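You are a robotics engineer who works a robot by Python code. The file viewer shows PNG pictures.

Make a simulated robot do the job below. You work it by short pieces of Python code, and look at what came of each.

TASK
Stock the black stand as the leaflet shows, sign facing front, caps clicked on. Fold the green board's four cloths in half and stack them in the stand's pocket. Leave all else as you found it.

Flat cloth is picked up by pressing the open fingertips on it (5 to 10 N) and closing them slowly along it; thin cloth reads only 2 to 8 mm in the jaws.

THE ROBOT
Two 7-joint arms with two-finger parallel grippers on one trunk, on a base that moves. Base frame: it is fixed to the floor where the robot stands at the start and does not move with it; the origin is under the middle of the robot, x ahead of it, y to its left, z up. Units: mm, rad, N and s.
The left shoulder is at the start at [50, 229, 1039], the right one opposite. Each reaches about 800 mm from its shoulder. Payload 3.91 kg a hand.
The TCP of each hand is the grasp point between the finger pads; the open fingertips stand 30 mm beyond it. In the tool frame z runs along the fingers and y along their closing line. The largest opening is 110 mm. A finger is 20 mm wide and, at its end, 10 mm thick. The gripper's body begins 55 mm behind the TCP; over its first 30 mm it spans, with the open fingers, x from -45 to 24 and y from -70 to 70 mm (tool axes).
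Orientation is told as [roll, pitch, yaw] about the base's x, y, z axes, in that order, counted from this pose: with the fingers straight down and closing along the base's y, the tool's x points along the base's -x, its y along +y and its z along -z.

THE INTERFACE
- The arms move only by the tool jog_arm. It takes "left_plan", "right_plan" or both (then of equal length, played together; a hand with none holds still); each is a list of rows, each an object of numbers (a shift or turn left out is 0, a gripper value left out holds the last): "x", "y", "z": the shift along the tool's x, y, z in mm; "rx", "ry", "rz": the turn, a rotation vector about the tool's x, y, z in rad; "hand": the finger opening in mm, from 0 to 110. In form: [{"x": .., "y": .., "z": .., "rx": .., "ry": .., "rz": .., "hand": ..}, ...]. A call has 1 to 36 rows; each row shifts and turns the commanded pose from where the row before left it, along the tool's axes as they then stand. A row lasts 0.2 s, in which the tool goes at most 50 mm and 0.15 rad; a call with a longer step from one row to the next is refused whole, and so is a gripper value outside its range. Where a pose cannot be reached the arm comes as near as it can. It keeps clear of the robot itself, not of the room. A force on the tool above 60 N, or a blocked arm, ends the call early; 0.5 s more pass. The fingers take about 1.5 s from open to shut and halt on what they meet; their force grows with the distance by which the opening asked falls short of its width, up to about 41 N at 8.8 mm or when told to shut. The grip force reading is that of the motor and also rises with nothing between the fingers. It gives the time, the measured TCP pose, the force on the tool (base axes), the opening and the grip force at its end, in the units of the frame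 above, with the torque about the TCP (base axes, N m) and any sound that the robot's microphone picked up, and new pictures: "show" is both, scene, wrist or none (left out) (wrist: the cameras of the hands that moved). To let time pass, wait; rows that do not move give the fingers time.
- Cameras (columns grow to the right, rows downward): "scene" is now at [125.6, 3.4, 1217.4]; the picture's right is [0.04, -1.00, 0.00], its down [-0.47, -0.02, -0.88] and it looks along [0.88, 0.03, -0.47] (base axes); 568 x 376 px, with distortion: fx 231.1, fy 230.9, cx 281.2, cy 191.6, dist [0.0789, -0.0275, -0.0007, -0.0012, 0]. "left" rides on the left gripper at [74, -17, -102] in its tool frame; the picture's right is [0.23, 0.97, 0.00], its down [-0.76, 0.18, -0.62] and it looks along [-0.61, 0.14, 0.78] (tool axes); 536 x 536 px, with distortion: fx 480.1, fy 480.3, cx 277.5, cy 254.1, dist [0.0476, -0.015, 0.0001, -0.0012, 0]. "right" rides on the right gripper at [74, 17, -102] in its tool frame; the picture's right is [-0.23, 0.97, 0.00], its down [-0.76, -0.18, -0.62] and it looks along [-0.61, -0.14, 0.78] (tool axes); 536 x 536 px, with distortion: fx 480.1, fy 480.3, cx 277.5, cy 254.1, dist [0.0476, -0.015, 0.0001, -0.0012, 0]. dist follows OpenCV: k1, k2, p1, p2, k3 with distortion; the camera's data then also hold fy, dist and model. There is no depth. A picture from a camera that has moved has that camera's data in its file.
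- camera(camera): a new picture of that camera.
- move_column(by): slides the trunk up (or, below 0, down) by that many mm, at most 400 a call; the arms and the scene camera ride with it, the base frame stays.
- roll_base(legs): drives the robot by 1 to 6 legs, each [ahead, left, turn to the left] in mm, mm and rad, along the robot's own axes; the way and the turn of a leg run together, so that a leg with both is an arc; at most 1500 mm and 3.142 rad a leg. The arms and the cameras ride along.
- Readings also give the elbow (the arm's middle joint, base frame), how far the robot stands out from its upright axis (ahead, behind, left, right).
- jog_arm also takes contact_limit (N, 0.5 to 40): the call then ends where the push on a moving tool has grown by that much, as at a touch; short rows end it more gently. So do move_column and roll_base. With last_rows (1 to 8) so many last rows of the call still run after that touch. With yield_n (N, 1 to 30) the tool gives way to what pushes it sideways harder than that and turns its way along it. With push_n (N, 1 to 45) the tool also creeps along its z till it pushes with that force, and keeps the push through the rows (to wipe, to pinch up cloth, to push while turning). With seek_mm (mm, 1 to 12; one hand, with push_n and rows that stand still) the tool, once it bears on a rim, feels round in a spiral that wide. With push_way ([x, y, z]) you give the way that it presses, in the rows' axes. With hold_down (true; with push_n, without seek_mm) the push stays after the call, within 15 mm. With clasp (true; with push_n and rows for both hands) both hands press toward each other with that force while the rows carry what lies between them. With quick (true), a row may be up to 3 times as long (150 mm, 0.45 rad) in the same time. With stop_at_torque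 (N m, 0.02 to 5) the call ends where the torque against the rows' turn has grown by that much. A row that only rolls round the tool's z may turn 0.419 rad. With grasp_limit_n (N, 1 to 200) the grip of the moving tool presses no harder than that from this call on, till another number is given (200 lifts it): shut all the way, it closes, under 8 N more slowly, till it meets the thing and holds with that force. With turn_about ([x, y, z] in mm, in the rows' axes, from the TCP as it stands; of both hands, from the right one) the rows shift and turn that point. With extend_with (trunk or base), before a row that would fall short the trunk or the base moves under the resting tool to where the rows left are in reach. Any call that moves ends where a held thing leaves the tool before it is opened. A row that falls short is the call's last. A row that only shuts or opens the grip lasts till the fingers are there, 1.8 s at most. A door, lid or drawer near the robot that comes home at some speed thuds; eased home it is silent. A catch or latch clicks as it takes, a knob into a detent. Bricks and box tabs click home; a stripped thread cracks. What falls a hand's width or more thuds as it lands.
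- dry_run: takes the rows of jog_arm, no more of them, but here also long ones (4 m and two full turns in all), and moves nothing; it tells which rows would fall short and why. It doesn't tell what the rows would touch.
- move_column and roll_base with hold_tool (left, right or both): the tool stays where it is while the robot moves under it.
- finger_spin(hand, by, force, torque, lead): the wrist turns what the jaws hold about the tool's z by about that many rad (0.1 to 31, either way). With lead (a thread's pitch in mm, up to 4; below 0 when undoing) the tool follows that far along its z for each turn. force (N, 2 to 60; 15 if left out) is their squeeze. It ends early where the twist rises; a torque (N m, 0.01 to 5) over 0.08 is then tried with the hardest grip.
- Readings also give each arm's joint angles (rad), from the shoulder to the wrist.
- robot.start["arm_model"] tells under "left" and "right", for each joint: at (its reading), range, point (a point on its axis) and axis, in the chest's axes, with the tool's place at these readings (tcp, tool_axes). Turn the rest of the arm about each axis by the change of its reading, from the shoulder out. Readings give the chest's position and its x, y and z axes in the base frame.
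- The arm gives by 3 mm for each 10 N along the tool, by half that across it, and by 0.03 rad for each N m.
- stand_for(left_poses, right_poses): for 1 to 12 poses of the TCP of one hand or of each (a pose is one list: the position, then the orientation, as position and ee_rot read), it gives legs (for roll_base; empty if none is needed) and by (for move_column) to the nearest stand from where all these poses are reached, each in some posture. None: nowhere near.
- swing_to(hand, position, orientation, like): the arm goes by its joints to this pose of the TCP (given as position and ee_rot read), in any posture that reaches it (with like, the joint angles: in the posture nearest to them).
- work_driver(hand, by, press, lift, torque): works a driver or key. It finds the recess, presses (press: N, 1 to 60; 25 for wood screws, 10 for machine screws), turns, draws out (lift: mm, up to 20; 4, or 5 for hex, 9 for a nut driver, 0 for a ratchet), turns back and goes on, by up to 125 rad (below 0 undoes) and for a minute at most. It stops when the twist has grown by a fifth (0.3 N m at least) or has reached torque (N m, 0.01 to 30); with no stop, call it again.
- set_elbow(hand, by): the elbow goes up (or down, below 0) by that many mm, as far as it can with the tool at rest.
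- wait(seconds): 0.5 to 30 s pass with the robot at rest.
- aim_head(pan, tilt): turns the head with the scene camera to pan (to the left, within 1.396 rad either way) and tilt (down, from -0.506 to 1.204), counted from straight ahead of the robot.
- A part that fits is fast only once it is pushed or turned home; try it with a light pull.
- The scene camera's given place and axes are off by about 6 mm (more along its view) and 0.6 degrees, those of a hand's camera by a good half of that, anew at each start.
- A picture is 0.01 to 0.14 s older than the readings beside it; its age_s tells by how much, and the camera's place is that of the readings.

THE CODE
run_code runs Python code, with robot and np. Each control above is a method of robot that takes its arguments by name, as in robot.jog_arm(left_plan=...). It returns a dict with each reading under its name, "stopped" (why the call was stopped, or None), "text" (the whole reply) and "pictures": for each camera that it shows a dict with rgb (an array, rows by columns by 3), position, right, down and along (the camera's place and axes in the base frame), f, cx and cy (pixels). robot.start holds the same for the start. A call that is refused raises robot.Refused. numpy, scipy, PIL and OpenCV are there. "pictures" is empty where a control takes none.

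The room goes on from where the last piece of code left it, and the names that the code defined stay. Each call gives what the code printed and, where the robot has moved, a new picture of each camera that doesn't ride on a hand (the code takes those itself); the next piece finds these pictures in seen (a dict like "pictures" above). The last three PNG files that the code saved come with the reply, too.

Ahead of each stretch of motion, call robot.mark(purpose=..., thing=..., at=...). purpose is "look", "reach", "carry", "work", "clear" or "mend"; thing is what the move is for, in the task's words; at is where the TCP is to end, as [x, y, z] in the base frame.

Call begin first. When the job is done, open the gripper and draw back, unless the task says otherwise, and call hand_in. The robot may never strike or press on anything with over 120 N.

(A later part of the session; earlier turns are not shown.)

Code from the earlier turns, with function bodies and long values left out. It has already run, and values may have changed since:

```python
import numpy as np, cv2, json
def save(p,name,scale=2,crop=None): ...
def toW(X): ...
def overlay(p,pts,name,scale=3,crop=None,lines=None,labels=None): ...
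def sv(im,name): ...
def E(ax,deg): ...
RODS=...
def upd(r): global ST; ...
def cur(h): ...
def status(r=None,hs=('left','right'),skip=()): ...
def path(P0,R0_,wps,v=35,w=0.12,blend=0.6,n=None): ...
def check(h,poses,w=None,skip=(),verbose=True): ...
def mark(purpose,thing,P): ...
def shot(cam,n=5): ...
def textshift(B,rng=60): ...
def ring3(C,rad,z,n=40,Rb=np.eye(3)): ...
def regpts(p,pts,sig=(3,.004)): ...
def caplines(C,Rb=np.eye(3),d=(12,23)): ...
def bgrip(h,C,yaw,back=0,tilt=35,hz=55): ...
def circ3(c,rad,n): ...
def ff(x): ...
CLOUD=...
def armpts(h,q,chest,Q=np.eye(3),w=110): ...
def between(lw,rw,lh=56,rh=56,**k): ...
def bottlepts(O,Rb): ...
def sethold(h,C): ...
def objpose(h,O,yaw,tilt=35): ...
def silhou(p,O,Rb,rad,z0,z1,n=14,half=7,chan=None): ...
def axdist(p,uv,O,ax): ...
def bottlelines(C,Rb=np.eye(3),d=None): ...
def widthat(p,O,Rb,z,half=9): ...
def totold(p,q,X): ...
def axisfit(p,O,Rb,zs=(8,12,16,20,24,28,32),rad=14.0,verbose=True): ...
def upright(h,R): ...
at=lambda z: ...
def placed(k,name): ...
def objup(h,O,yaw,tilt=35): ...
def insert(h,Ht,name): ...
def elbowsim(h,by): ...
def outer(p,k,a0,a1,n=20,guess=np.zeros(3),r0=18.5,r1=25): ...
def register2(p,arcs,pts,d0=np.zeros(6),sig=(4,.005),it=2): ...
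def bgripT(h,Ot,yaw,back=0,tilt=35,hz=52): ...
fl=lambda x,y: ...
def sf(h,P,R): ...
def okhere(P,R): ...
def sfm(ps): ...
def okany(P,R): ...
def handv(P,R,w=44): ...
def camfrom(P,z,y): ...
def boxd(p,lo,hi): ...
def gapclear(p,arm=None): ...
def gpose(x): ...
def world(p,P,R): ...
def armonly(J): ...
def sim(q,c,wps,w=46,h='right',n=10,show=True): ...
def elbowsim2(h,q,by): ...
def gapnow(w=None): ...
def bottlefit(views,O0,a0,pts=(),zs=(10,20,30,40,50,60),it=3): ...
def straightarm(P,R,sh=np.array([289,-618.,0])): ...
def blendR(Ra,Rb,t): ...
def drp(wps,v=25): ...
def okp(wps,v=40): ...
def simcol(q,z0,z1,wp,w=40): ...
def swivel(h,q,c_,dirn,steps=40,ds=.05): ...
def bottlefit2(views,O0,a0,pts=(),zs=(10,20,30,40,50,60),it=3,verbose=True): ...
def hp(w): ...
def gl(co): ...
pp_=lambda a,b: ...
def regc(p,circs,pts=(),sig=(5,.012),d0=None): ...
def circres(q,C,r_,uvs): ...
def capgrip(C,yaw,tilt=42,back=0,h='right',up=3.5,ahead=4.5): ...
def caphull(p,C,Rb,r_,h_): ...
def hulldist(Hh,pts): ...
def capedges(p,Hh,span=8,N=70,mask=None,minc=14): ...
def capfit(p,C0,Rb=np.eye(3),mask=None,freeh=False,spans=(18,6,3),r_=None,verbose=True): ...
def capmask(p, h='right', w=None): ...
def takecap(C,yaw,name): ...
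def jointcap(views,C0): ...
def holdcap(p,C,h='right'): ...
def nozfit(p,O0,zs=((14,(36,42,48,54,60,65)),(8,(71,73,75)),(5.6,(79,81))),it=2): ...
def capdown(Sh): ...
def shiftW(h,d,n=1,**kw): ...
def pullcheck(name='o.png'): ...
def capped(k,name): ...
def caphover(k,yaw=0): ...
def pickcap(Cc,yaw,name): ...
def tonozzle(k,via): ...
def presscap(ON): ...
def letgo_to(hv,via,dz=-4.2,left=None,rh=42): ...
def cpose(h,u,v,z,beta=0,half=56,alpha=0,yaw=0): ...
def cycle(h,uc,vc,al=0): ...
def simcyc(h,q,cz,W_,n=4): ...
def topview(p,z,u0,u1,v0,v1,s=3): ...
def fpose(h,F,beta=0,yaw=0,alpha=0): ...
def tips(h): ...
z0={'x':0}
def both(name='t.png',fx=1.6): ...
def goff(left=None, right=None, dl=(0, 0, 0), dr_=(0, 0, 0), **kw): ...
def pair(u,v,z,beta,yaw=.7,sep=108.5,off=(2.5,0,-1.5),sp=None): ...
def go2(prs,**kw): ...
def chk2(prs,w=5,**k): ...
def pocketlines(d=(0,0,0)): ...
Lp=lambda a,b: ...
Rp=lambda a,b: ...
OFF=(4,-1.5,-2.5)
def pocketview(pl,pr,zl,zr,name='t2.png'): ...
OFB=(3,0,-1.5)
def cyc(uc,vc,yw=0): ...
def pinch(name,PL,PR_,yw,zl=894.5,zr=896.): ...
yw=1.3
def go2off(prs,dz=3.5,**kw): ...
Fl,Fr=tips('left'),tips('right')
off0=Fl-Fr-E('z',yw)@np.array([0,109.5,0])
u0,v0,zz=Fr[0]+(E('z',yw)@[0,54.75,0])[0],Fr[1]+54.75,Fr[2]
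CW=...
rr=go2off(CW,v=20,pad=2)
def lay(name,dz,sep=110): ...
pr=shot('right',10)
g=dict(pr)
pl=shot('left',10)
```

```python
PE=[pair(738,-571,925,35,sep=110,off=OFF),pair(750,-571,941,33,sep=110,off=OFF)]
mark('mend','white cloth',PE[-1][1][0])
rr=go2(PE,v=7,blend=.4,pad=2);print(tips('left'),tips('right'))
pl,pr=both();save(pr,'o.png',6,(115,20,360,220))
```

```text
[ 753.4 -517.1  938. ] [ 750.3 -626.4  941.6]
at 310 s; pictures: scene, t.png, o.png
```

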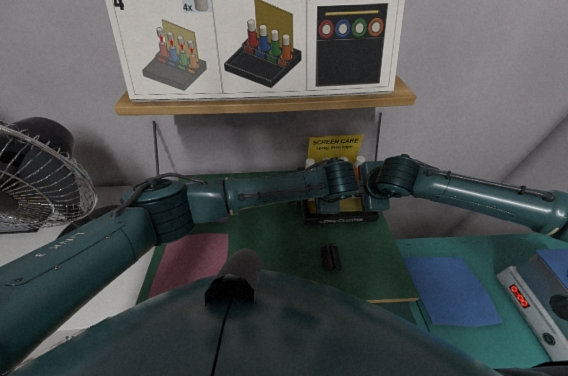

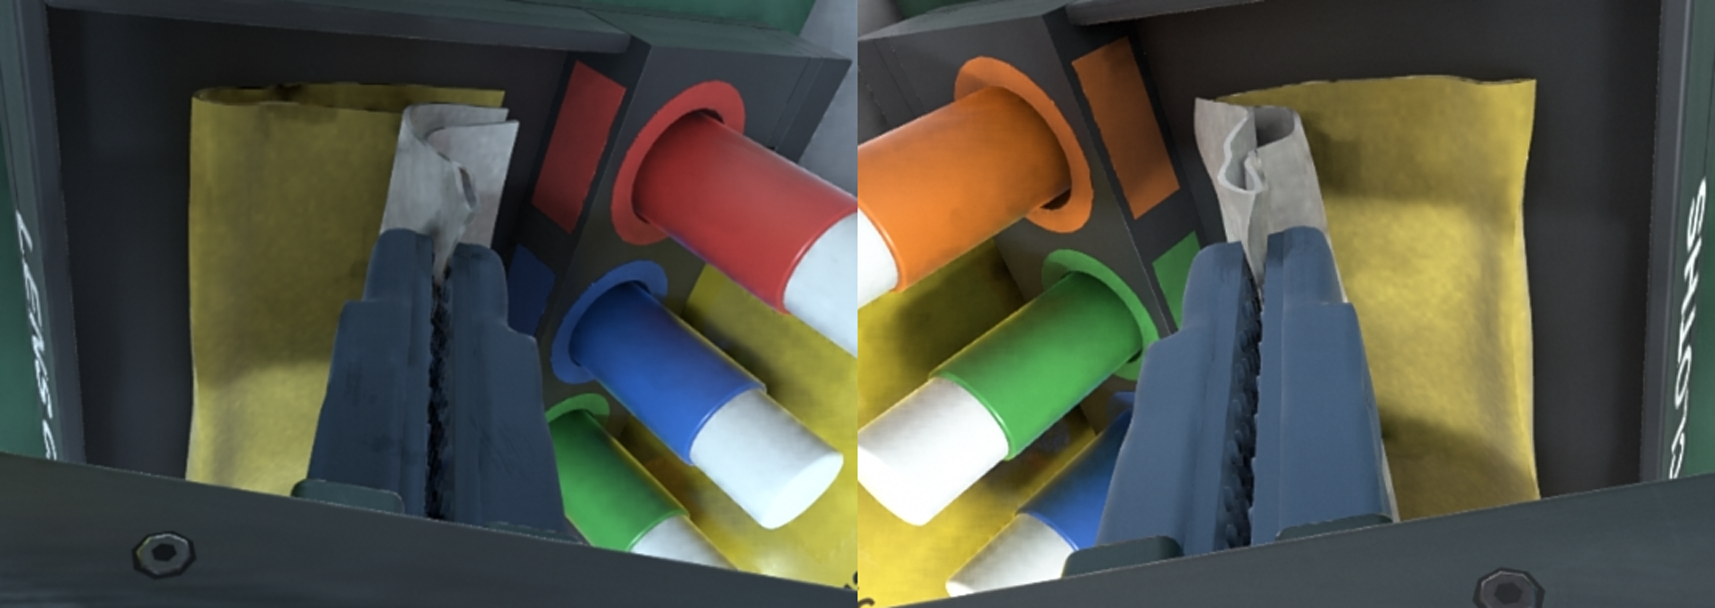

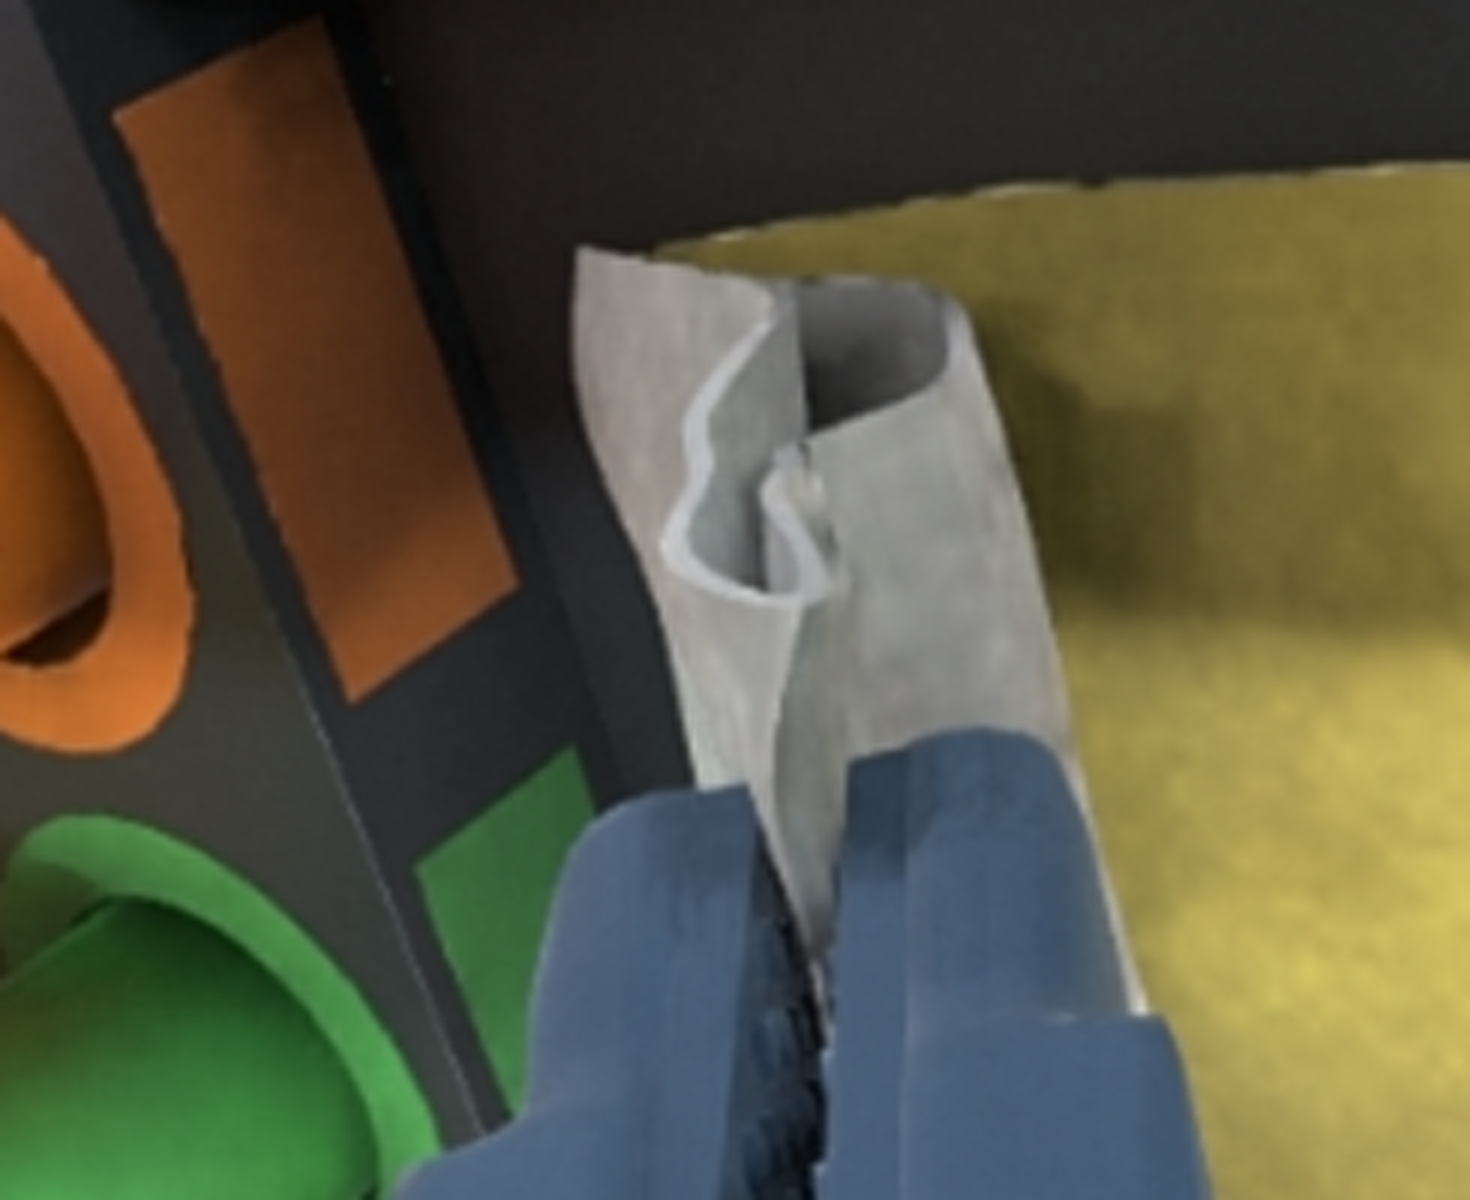

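```python
def release(name,dz,u=728):
    mark('clear',name,pair(700,-571,965,28,off=OFF)[1][0])
    rr=upd(robot.jog_arm(left_plan=[{'hand':13},z0],right_plan=[{'hand':13},z0]))
    rr=go2([pair(u-6,-571,919+dz,35,sep=110,off=OFF,sp=4),pair(709,-571,937+dz,35,sep=110,off=OFF,sp=8),pair(700,-571,965,28,sep=110,off=OFF)],v=12,blend=.4,pad=1);status(rr)
    pl,pr=both();pocketview(pl,pr,899+dz,902+dz)
LAY=[pair(739,-571,929,34,sep=110,off=OFF),pair(731,-571,920,35,sep=110,off=OFF),pair(727,-571,916,35,sep=110,off=OFF)]
mark('carry','white cloth',LAY[-1][1][0])
rr=go2(LAY,v=6,blend=.4,pad=1);print(tips('left'),tips('right'),toW(rr['left_contact_force']),toW(rr['right_contact_force']))
both('t1.png')
release('white cloth',4,727)
```

```text
[ 730.6 -517.4  913.7] [ 726.9 -626.5  916. ] [ 1.6 -1.2  1.2] [0.8 1.3 0.3]
["left joints allow a turn about the tool's z of: [3.316, -2.793]", "right joints allow a turn about the tool's z of: [4.538, -2.793]"]
left P [ 688.6 -517.7  989.6] z [0.474, 0.007, -0.88] y [0.88, 0.009, 0.474] F [ 1.4 -0.2  0.6] T [0.04, 0.2, 0.02] open 13.2 gf 0.1
    q [1.1, -0.14, -1.48, 1.41, 0.59, -1.61, -0.08] elbow [ 561.7 -220.7 1144.1] [(42, 'pfront', 'finger'), (52, 'pleft', 'finger'), (65, 'board', 'finger')]
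right P [ 686.  -626.1  991.6] z [0.474, 0.008, -0.88] y [-0.88, -0.008, -0.474] F [0.5 0.3 1. ] T [-0.05, 0.13, -0.02] open 12.5 gf 0.1
    q [0.99, 1.06, -1.33, 2.14, 0.74, -1.25, -0.43] elbow [ 433.8 -878.3 1191. ] [(44, 'pfront', 'finger'), (58, 'pright', 'finger'), (67, 'board', 'finger')]
t 314.7 chest [ 239.2 -389.1 1279.4]
at 315 s; pictures: scene, t1.png, t.png, t2.png
```

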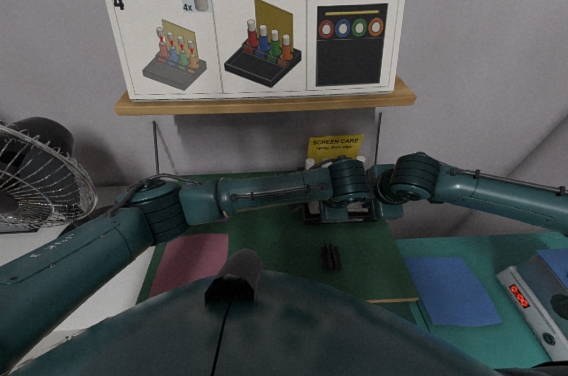

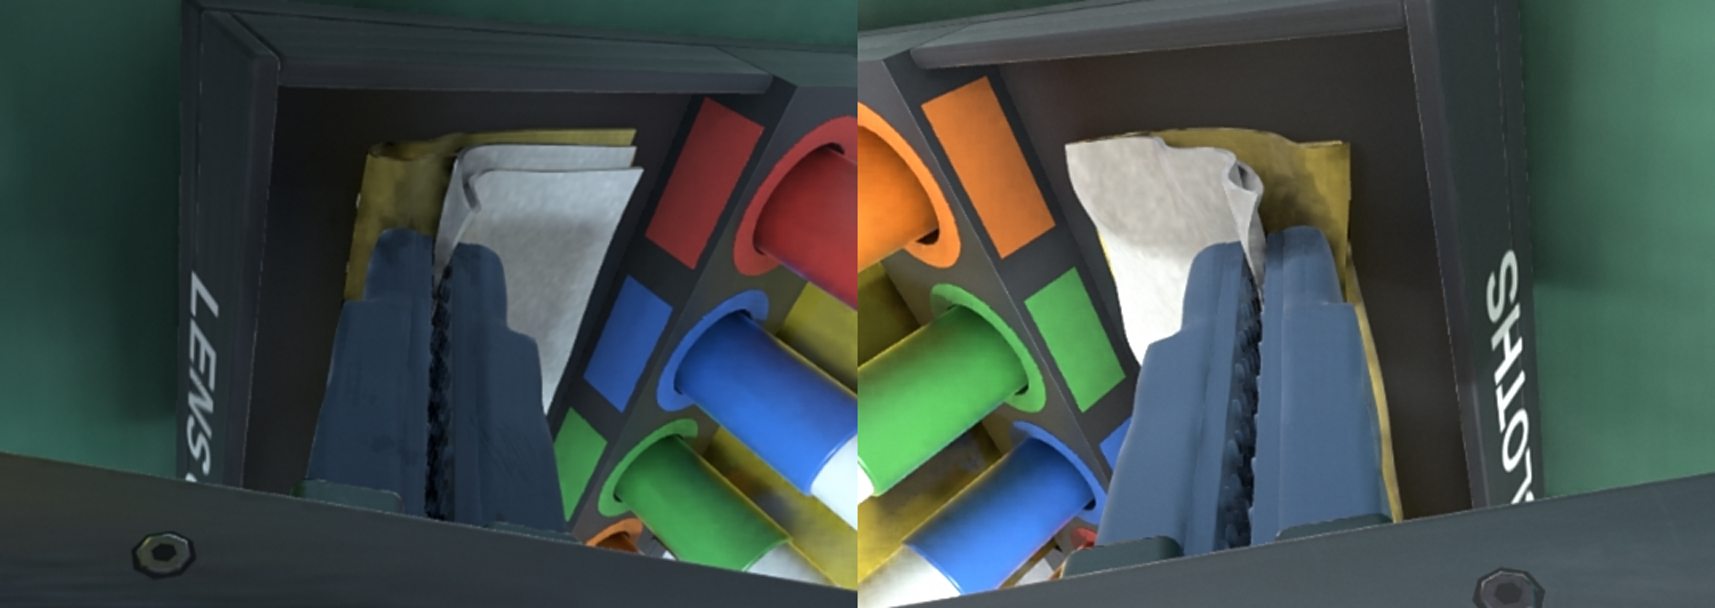

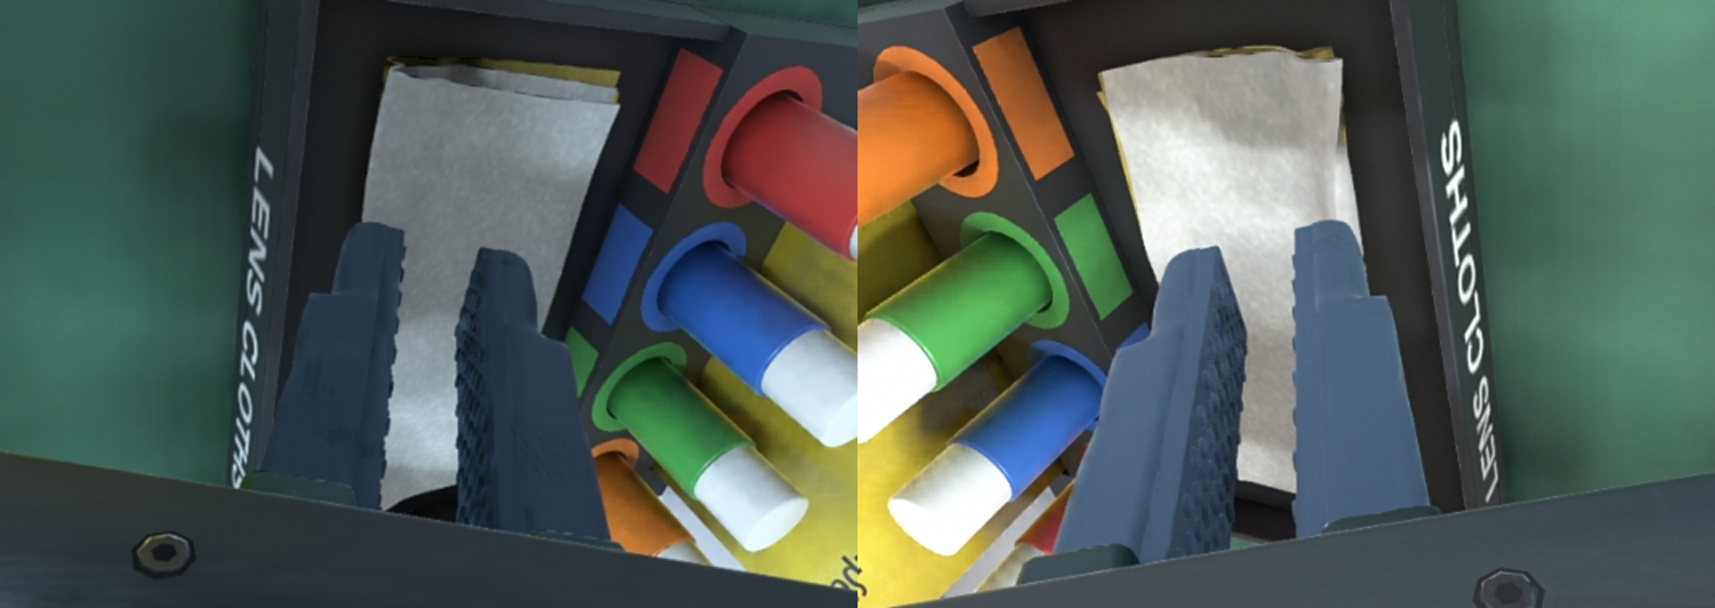

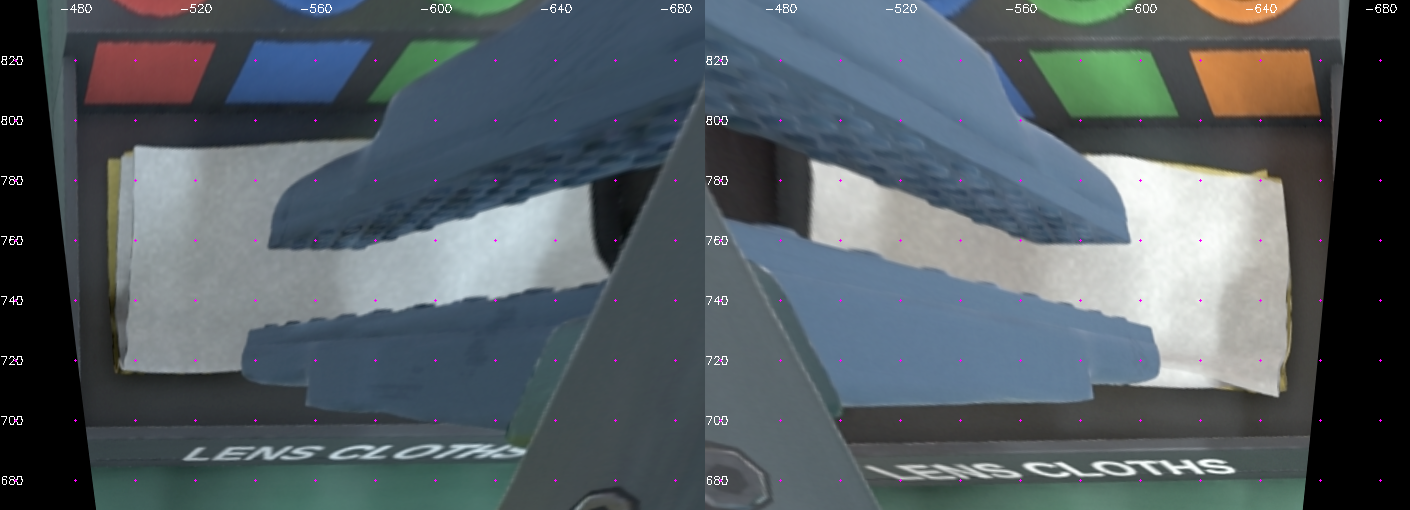

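```python
TW=[pair(640,-450,958,12,0,111,OFB),pair(590,-290,945,0,0,111,OFB),pair(589,-194,932,0,0,111,OFB)]
chk2(TW,44);print()
BK=[pair(589,-194,896,0,0,111,OFB),pair(592,-200,980,2,0,110,OFB),pair(625,-420,988,9,0,110,OFB),pair(700,-562,988,24,.7,110,OFF),pair(783,-571,978,30,sep=110,off=OFF)]
for h,i in (('left',0),('right',1)): check(h,path(*cur(h),[p[i] for p in TW+BK],20),5)
```

```text
check left 22 rows; ikerr 0.0 [(37, ('fan', 'cam')), (37, ('pfront', 'finger')), (38, ('board', 'finger')), (38, ('fan', 'upper')), (41, ('pleft', 'finger'))] q [0.85, 1.07, -1.2, 2.13, 1.15, -1.51, -0.57] elbow [ 415.9  103.9 1176. ]
check right 22 rows; ikerr 0.0 [(36, ('holder', 'finger')), (39, ('board', 'finger')), (40, ('pfront', 'finger')), (53, ('pleft', 'finger')), (60, ('pright', 'finger'))] q [1.04, -0.16, -1.43, 1.41, 1.01, -1.69, -0.07] elbow [ 551.7 -546.9 1128.2]
between arms (29, 0, 'wrist', 'wrist')
every row is in reach

check left 51 rows; ikerr 0.0 [(11, ('board', 'finger')), (18, ('shelf', 'wrist')), (28, ('redN', 'finger')), (31, ('fan', 'upper')), (33, ('red', 'finger'))] q [1.2, -0.19, -1.45, 1.1, 0.65, -1.43, -0.26] elbow [ 569.6 -237.9 1172.5]
check right 51 rows; ikerr 0.0 [(13, ('board', 'finger')), (17, ('shelf', 'wrist')), (34, ('orangeN', 'finger')), (35, ('greenN', 'finger')), (40, ('orange', 'finger'))] q [1.04, 0.91, -1.25, 1.85, 0.81, -1.23, -0.61] elbow [ 471.6 -849.7 1180.6]
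at 315 s; pictures: scene
```

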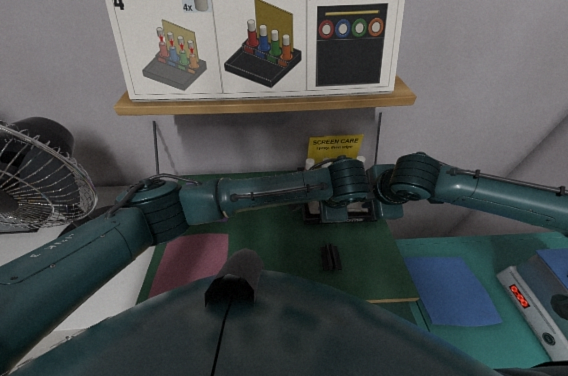

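```python
ps_=shot('scene');g=dict(ps_);g['rgb']=np.clip(255*(ps_['rgb']/255.)**.7,0,255).astype(np.uint8)
overlay(g,CLOUD['fan'][::2],'o.png',5,(0,90,230,320),lines=[np.linspace(RODS['rodL'][0],RODS['rodL'][1],8)])
```

```text
at 315 s; pictures: o.png
```

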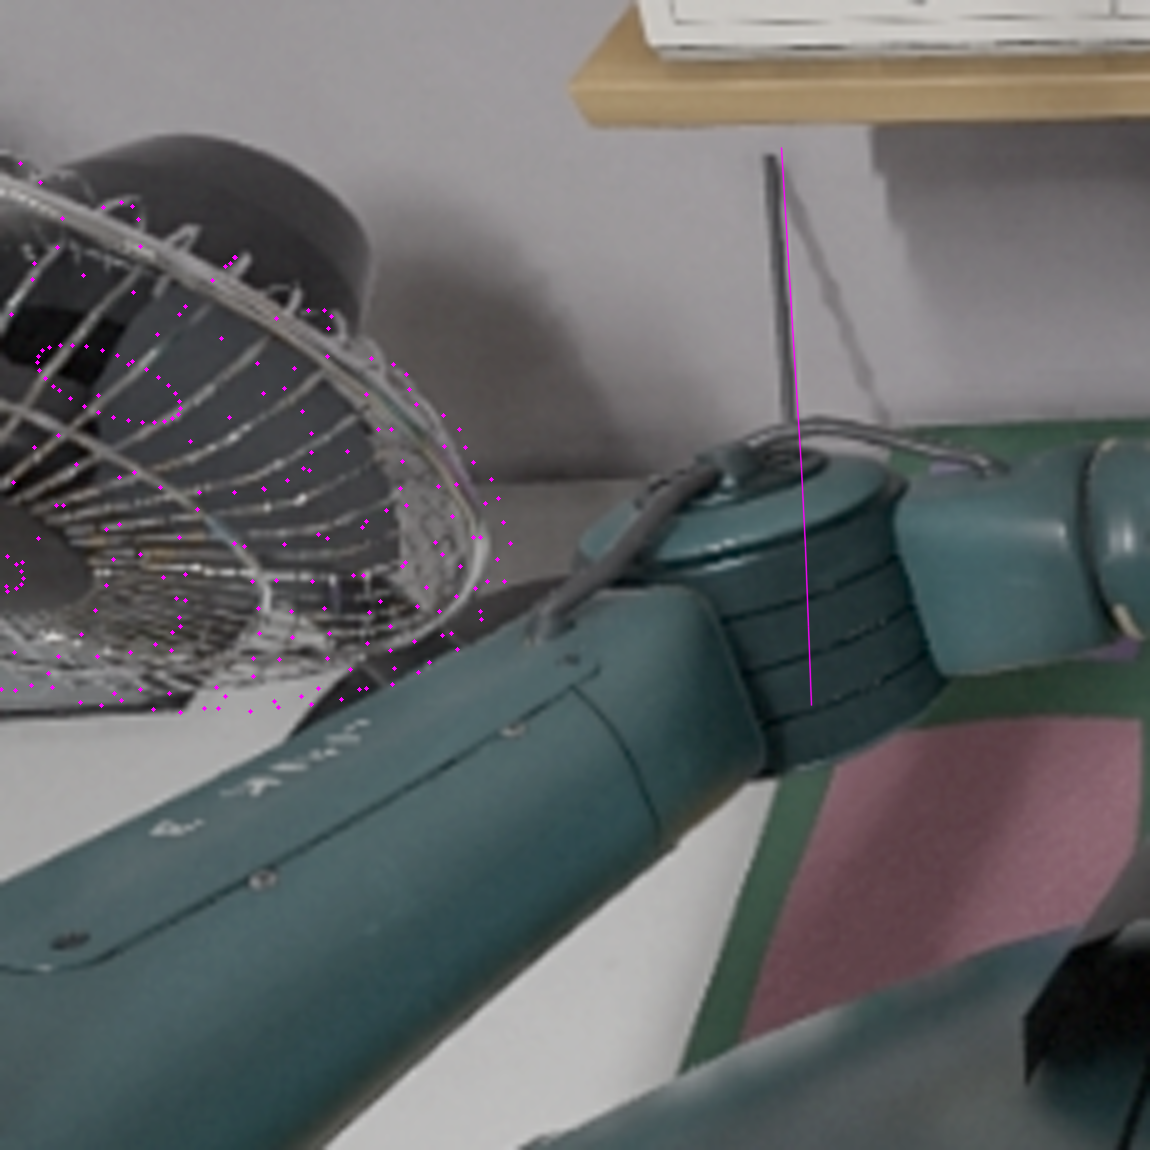

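```python
mark('reach','pink cloth',TW[-1][1][0])
rr=go2(TW,v=28,lh=44,rh=44,pad=1);status(rr);print(tips('left'),tips('right'))
pl,pr=both()
sv(np.hstack([topview(pl,894.3,490,690,-255,-95),topview(pr,895.5,490,690,-295,-135)]),'t2.png')
```

```text
["left joints allow a turn about the tool's z of: [2.443, -3.665]", "right joints allow a turn about the tool's z of: [3.316, -2.967]"]
left P [ 592.1 -138.5  959.8] z [-0.0, -0.003, -1.0] y [1.0, -0.001, -0.0] F [ 0.  -0.3 -0.3] T [0.04, 0.01, 0.0] open 44.2 gf 0.0
    q [0.87, 1.08, -1.22, 2.13, 1.15, -1.5, -0.56] elbow [ 417.2  104.5 1179.1] [(37, 'board', 'finger'), (37, 'fan', 'cam'), (58, 'dresser', 'finger')]
right P [ 589.  -250.   961.8] z [0.002, -0.004, -1.0] y [-1.0, -0.002, -0.002] F [0.  0.1 0.3] T [-0.03, 0.01, 0.0] open 43.7 gf 0.1
    q [1.04, -0.17, -1.44, 1.4, 1.01, -1.69, -0.07] elbow [ 551.  -546.4 1127.9] [(39, 'board', 'finger'), (86, 'shelf', 'wrist'), (122, 'leaflet', 'wrist')]
t 318.4 chest [ 239.3 -389.2 1279.9]
[ 592.1 -138.6  929.8] [ 589.1 -250.2  931.8]
at 318 s; pictures: scene, t.png, t2.png
```

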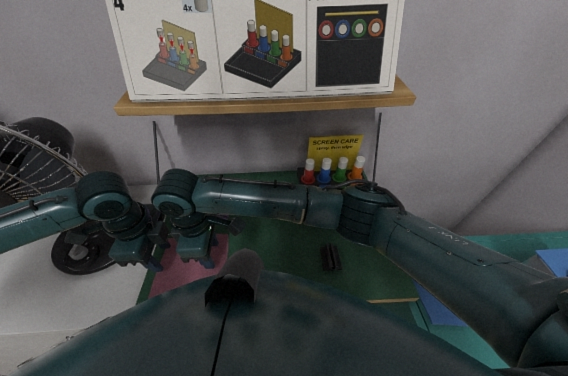

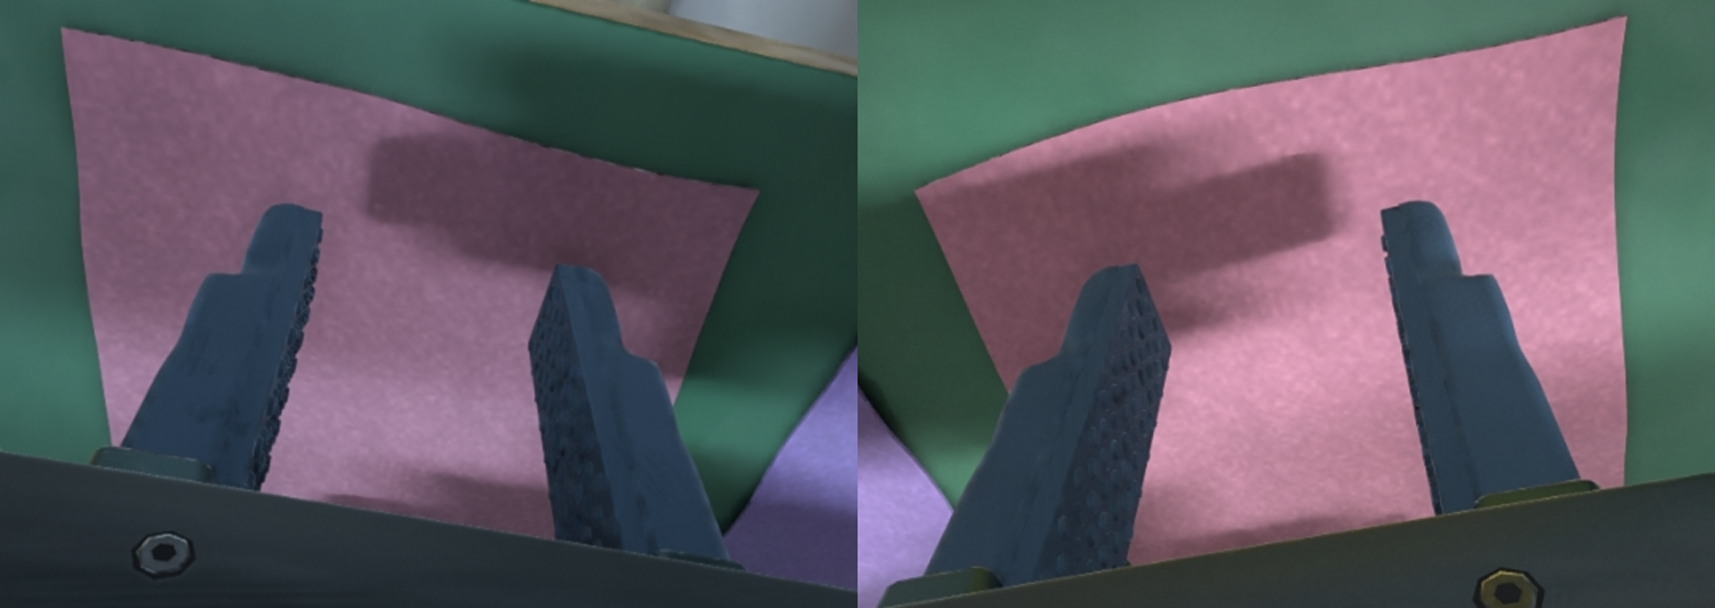

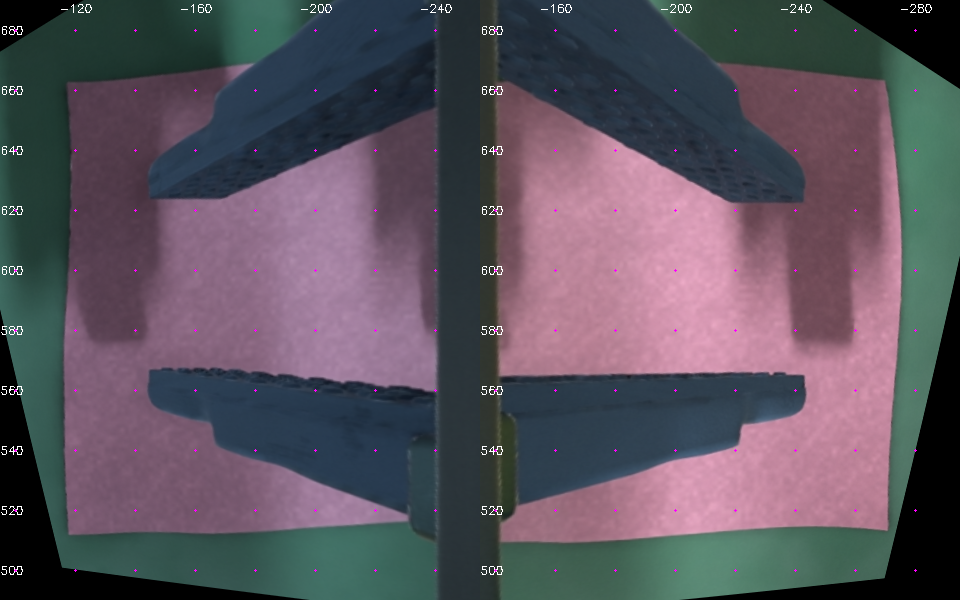

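```python
yw=1.7
pinch('pink cloth',(588.2,-137.5),(589.6,-254),yw,zl=894.3,zr=895.7)
```

```text
stopped in row 5 (left hand): the force  [ 588.4 -137.4  895.4] [ 589.1 -253.6  895.7]
left [0.1 0.7 6.9] [ 0.1  0.2 -0. ] [ 0.1 -0.   0. ] [ 588.4 -137.4  895. ]
right [-1.3 -1.3  6.7] [-0.  0. -0.] [-0. -0.  0.] [ 589.2 -253.6  895.5]
["left joints allow a turn about the tool's z of: [2.443, -4.014]", "right joints allow a turn about the tool's z of: [3.316, -2.967]"]
left P [ 588.8 -138.   924.9] z [-0.004, 0.005, -1.0] y [1.0, 0.031, -0.004] F [1.  0.2 7.6] T [0.07, -0.07, -0.01] open 2.2 gf 41.0
    q [0.8, 1.05, -1.25, 2.08, 1.08, -1.44, -0.55] elbow [ 414.6   99.7 1166. ] [(42, 'dresser', 'finger'), (49, 'fan', 'cam'), (90, 'rodL', 'finger')]
right P [ 589.2 -253.5  925.5] z [-0.005, -0.0, -1.0] y [-1.0, -0.028, 0.005] F [-1.7 -0.5  6.7] T [-0.05, 0.06, 0.01] open 5.0 gf 5.8
    q [1.0, -0.15, -1.49, 1.35, 0.99, -1.6, -0.13] elbow [ 545.8 -549.8 1117. ] [(108, 'shelf', 'wrist'), (144, 'leaflet', 'wrist'), (148, 'holder', 'upper')]
t 331.9 chest [ 238.4 -389.8 1279.8]
[ 588.6 -137.8  894.9] [ 589.1 -253.5  895.5]
at 332 s; pictures: scene, t.png, t2.png
```

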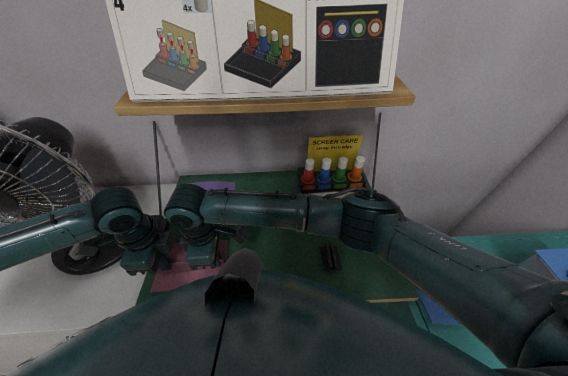

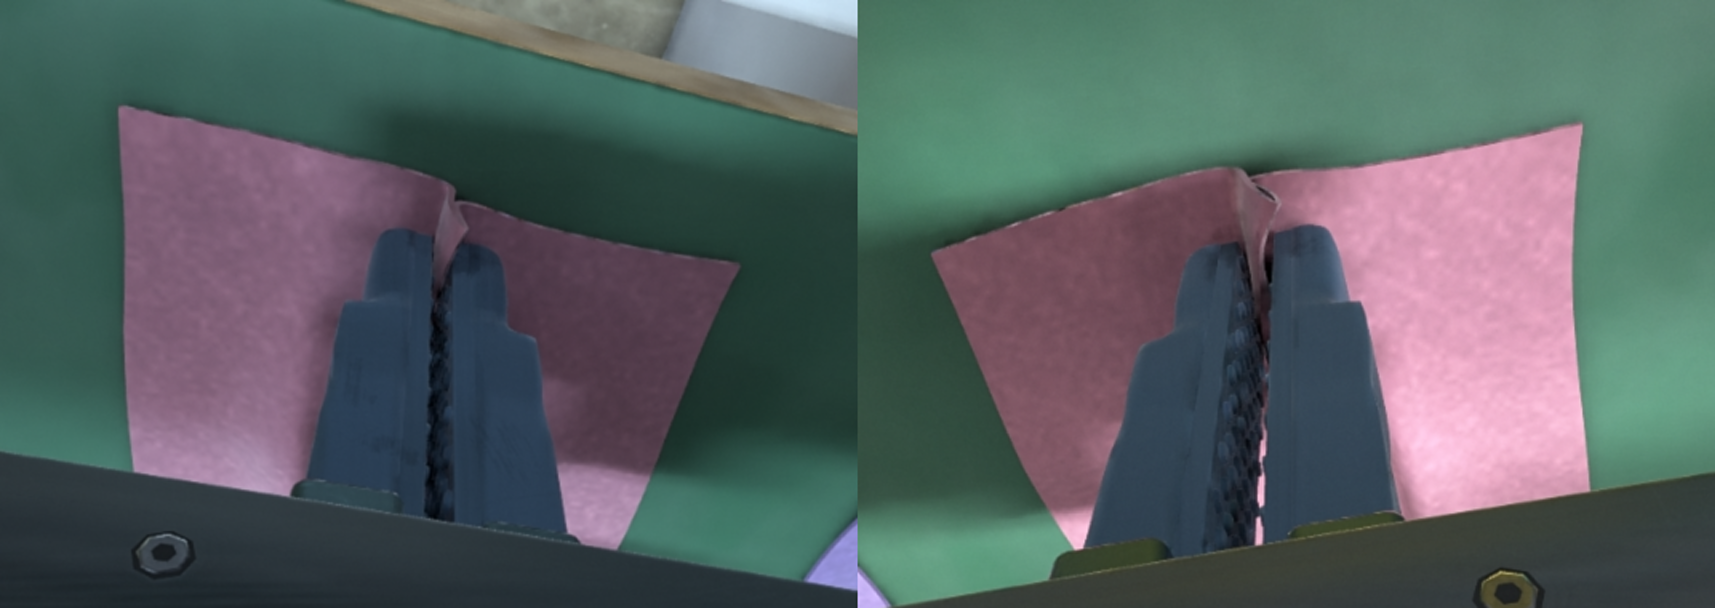

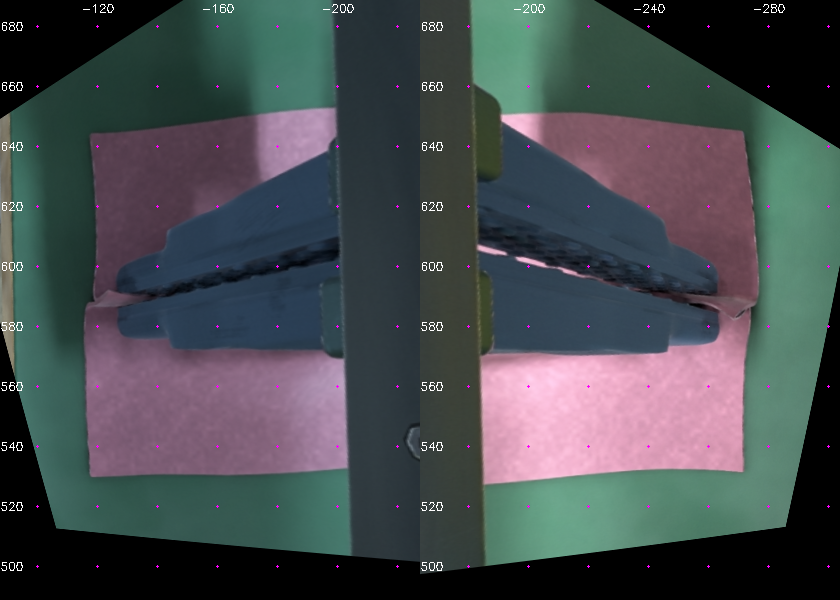

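```python
Fl,Fr=tips('left'),tips('right');S_=115.7
off0=Fl-Fr-E('z',yw)@np.array([0,S_,0]);print(off0)
u0,v0,zz=Fr[0]+(E('z',yw)@[0,S_/2,0])[0],Fr[1]+S_/2,Fr[2]
CW=[pair(u0,v0,zz+18,0,yw,S_,off0,sp=7),pair(u0,v0-3,975,1,yw,S_,off0,sp=13),pair(622,-420,988,9,1,S_,(3,-.7,-1.5)),pair(700,-562,988,24,.7,S_+.3,OFF),pair(785,-571,978,30,sep=S_+.3,off=OFF,sp=14)]
assert chk2(CW)
mark('carry','pink cloth',CW[-1][1][0])
rr=go2off(CW,v=22,pad=2);status(rr);print(tips('left'),tips('right'))
pl,pr=both()
```

```text
[ 3.  -0.  -0.6]
check left 35 rows; ikerr 0.0 [(5, ('board', 'finger')), (18, ('shelf', 'wrist')), (25, ('redN', 'finger')), (31, ('fan', 'upper')), (31, ('red', 'finger'))] q [1.21, -0.18, -1.45, 1.11, 0.66, -1.42, -0.26] elbow [ 570.2 -235.4 1174.6]
check right 34 rows; ikerr 0.0 [(6, ('board', 'finger')), (16, ('shelf', 'wrist')), (31, ('orangeN', 'finger')), (35, ('greenN', 'finger')), (37, ('orange', 'finger'))] q [1.05, 0.91, -1.26, 1.84, 0.82, -1.22, -0.62] elbow [ 471.4 -850.5 1182.7]
between arms (35, 0, 'wrist', 'wrist')
every row is in reach
["left joints allow a turn about the tool's z of: [2.967, -2.967]", "right joints allow a turn about the tool's z of: [4.712, -2.618]"]
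left P [ 773.3 -513.9 1002.4] z [0.499, 0.002, -0.867] y [0.867, 0.013, 0.499] F [ 1.2 -0.9  0.7] T [0.02, 0.22, 0.01] open 2.2 gf 41.1
    q [1.23, -0.18, -1.48, 1.12, 0.7, -1.41, -0.24] elbow [ 573.7 -232.9 1179.8] [(17, 'shelf', 'wrist'), (26, 'redN', 'finger'), (32, 'red', 'finger')]
right P [ 771.4 -629.2 1003.8] z [0.501, 0.005, -0.865] y [-0.865, -0.013, -0.501] F [0.9 0.9 0.1] T [-0.01, 0.17, 0.0] open 2.2 gf 41.1
    q [1.09, 0.92, -1.32, 1.84, 0.83, -1.2, -0.6] elbow [ 473.2 -852.1 1190. ] [(16, 'shelf', 'wrist'), (31, 'orangeN', 'finger'), (35, 'greenN', 'finger')]
t 339.0 chest [ 239.5 -389.1 1279.6]
[ 788.2 -513.9  976.4] [ 786.4 -629.1  977.8]
at 339 s; pictures: scene, t.png
```

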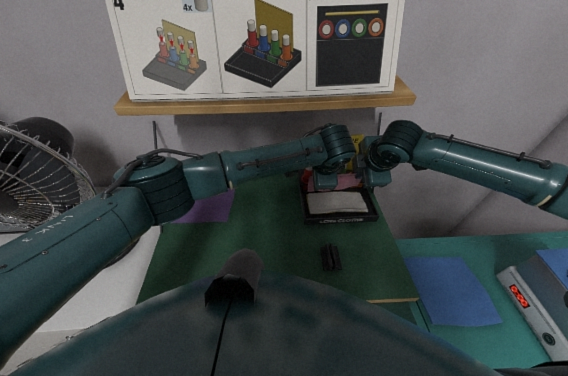

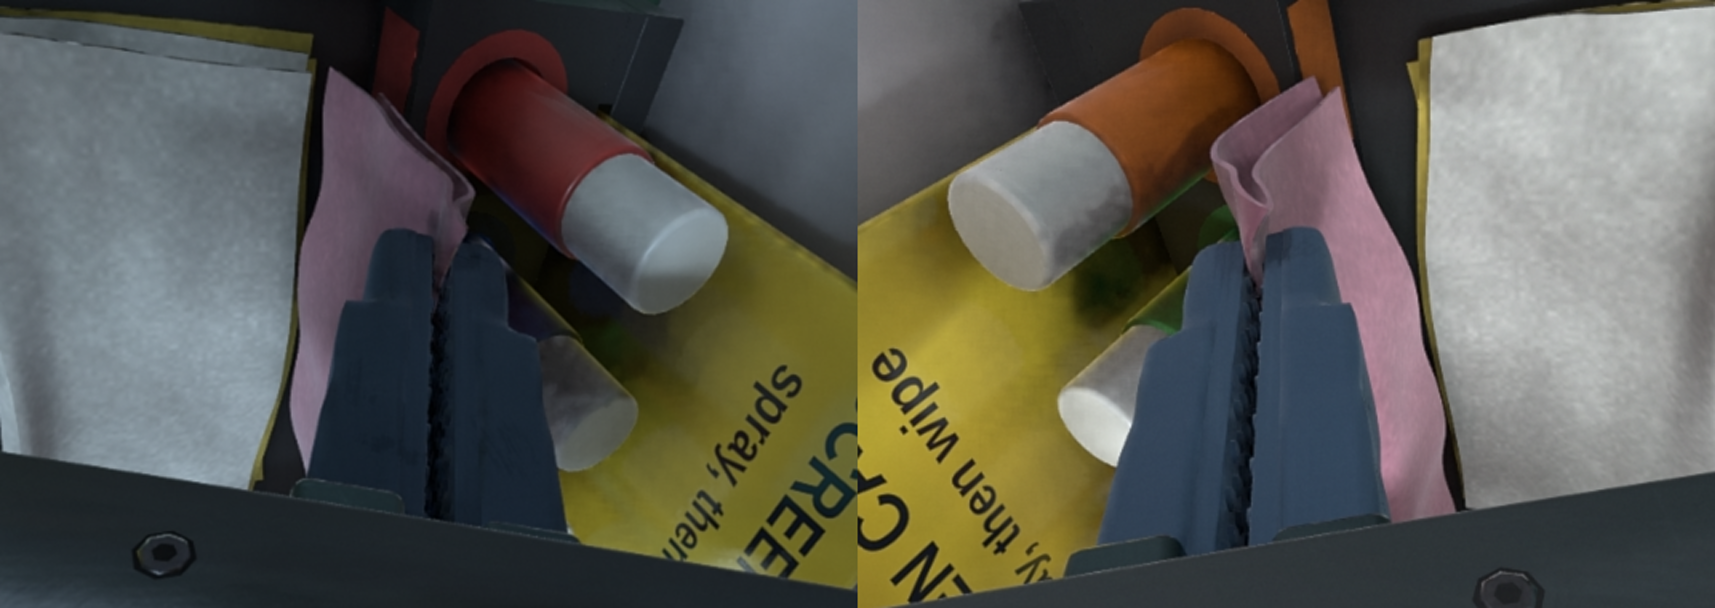

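```python
def lay(name,dz,sep):
    LAY=[pair(779,-571,959+dz,30,sep=sep,off=OFF),pair(762,-571,936+dz,32,sep=sep,off=OFF),pair(742,-571,918+dz,34,sep=sep,off=OFF),pair(727,-571,912.5+dz*.85,35,sep=sep,off=OFF)]
    assert chk2(LAY)
    mark('carry',name,LAY[-1][1][0])
    rr=go2(LAY,v=7,blend=.4,pad=1);status(rr);print(tips('left'),tips('right'))
    pl,pr=both();pocketview(pl,pr,899+dz,902+dz)
lay('pink cloth',8,116)
```

```text
check left 6 rows; ikerr 0.0 [(16, ('pfront', 'finger')), (19, ('board', 'finger')), (24, ('pleft', 'finger')), (25, ('shelf', 'wrist')), (29, ('redN', 'finger'))] q [1.1, -0.14, -1.63, 1.3, 0.5, -1.43, 0.0] elbow [ 559.2 -221.9 1139.6]
check right 6 rows; ikerr 0.0 [(16, ('pfront', 'finger')), (22, ('board', 'finger')), (24, ('shelf', 'wrist')), (32, ('pright', 'finger')), (34, ('orangeN', 'finger'))] q [0.89, 1.01, -1.39, 2.01, 0.5, -1.09, -0.36] elbow [ 433.8 -870.2 1169.1]
between arms (35, 0, 'wrist', 'wrist')
every row is in reach
["left joints allow a turn about the tool's z of: [3.316, -3.142]", "right joints allow a turn about the tool's z of: [4.538, -3.316]"]
left P [ 712.5 -514.3  941.2] z [0.574, 0.005, -0.819] y [0.819, 0.009, 0.574] F [ 1.7 -0.4  1.1] T [0.02, 0.32, 0.01] open 2.2 gf 41.0
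    q [1.1, -0.14, -1.64, 1.31, 0.5, -1.43, 0.0] elbow [ 559.8 -221.  1141. ] [(17, 'pfront', 'finger'), (20, 'board', 'finger'), (23, 'pleft', 'finger')]
right P [ 710.6 -628.7  944.6] z [0.572, 0.012, -0.82] y [-0.82, -0.005, -0.572] F [1.4 0.3 0.3] T [-0.01, 0.22, 0.01] open 2.2 gf 40.9
    q [0.88, 1.01, -1.37, 2.01, 0.5, -1.09, -0.36] elbow [ 433.1 -869.8 1168.1] [(18, 'pfront', 'finger'), (23, 'board', 'finger'), (33, 'pright', 'finger')]
t 342.4 chest [ 239.4 -389.  1280.4]
[ 729.7 -514.2  916.6] [ 727.7 -628.3  920. ]
at 342 s; pictures: scene, t.png, t2.png
```

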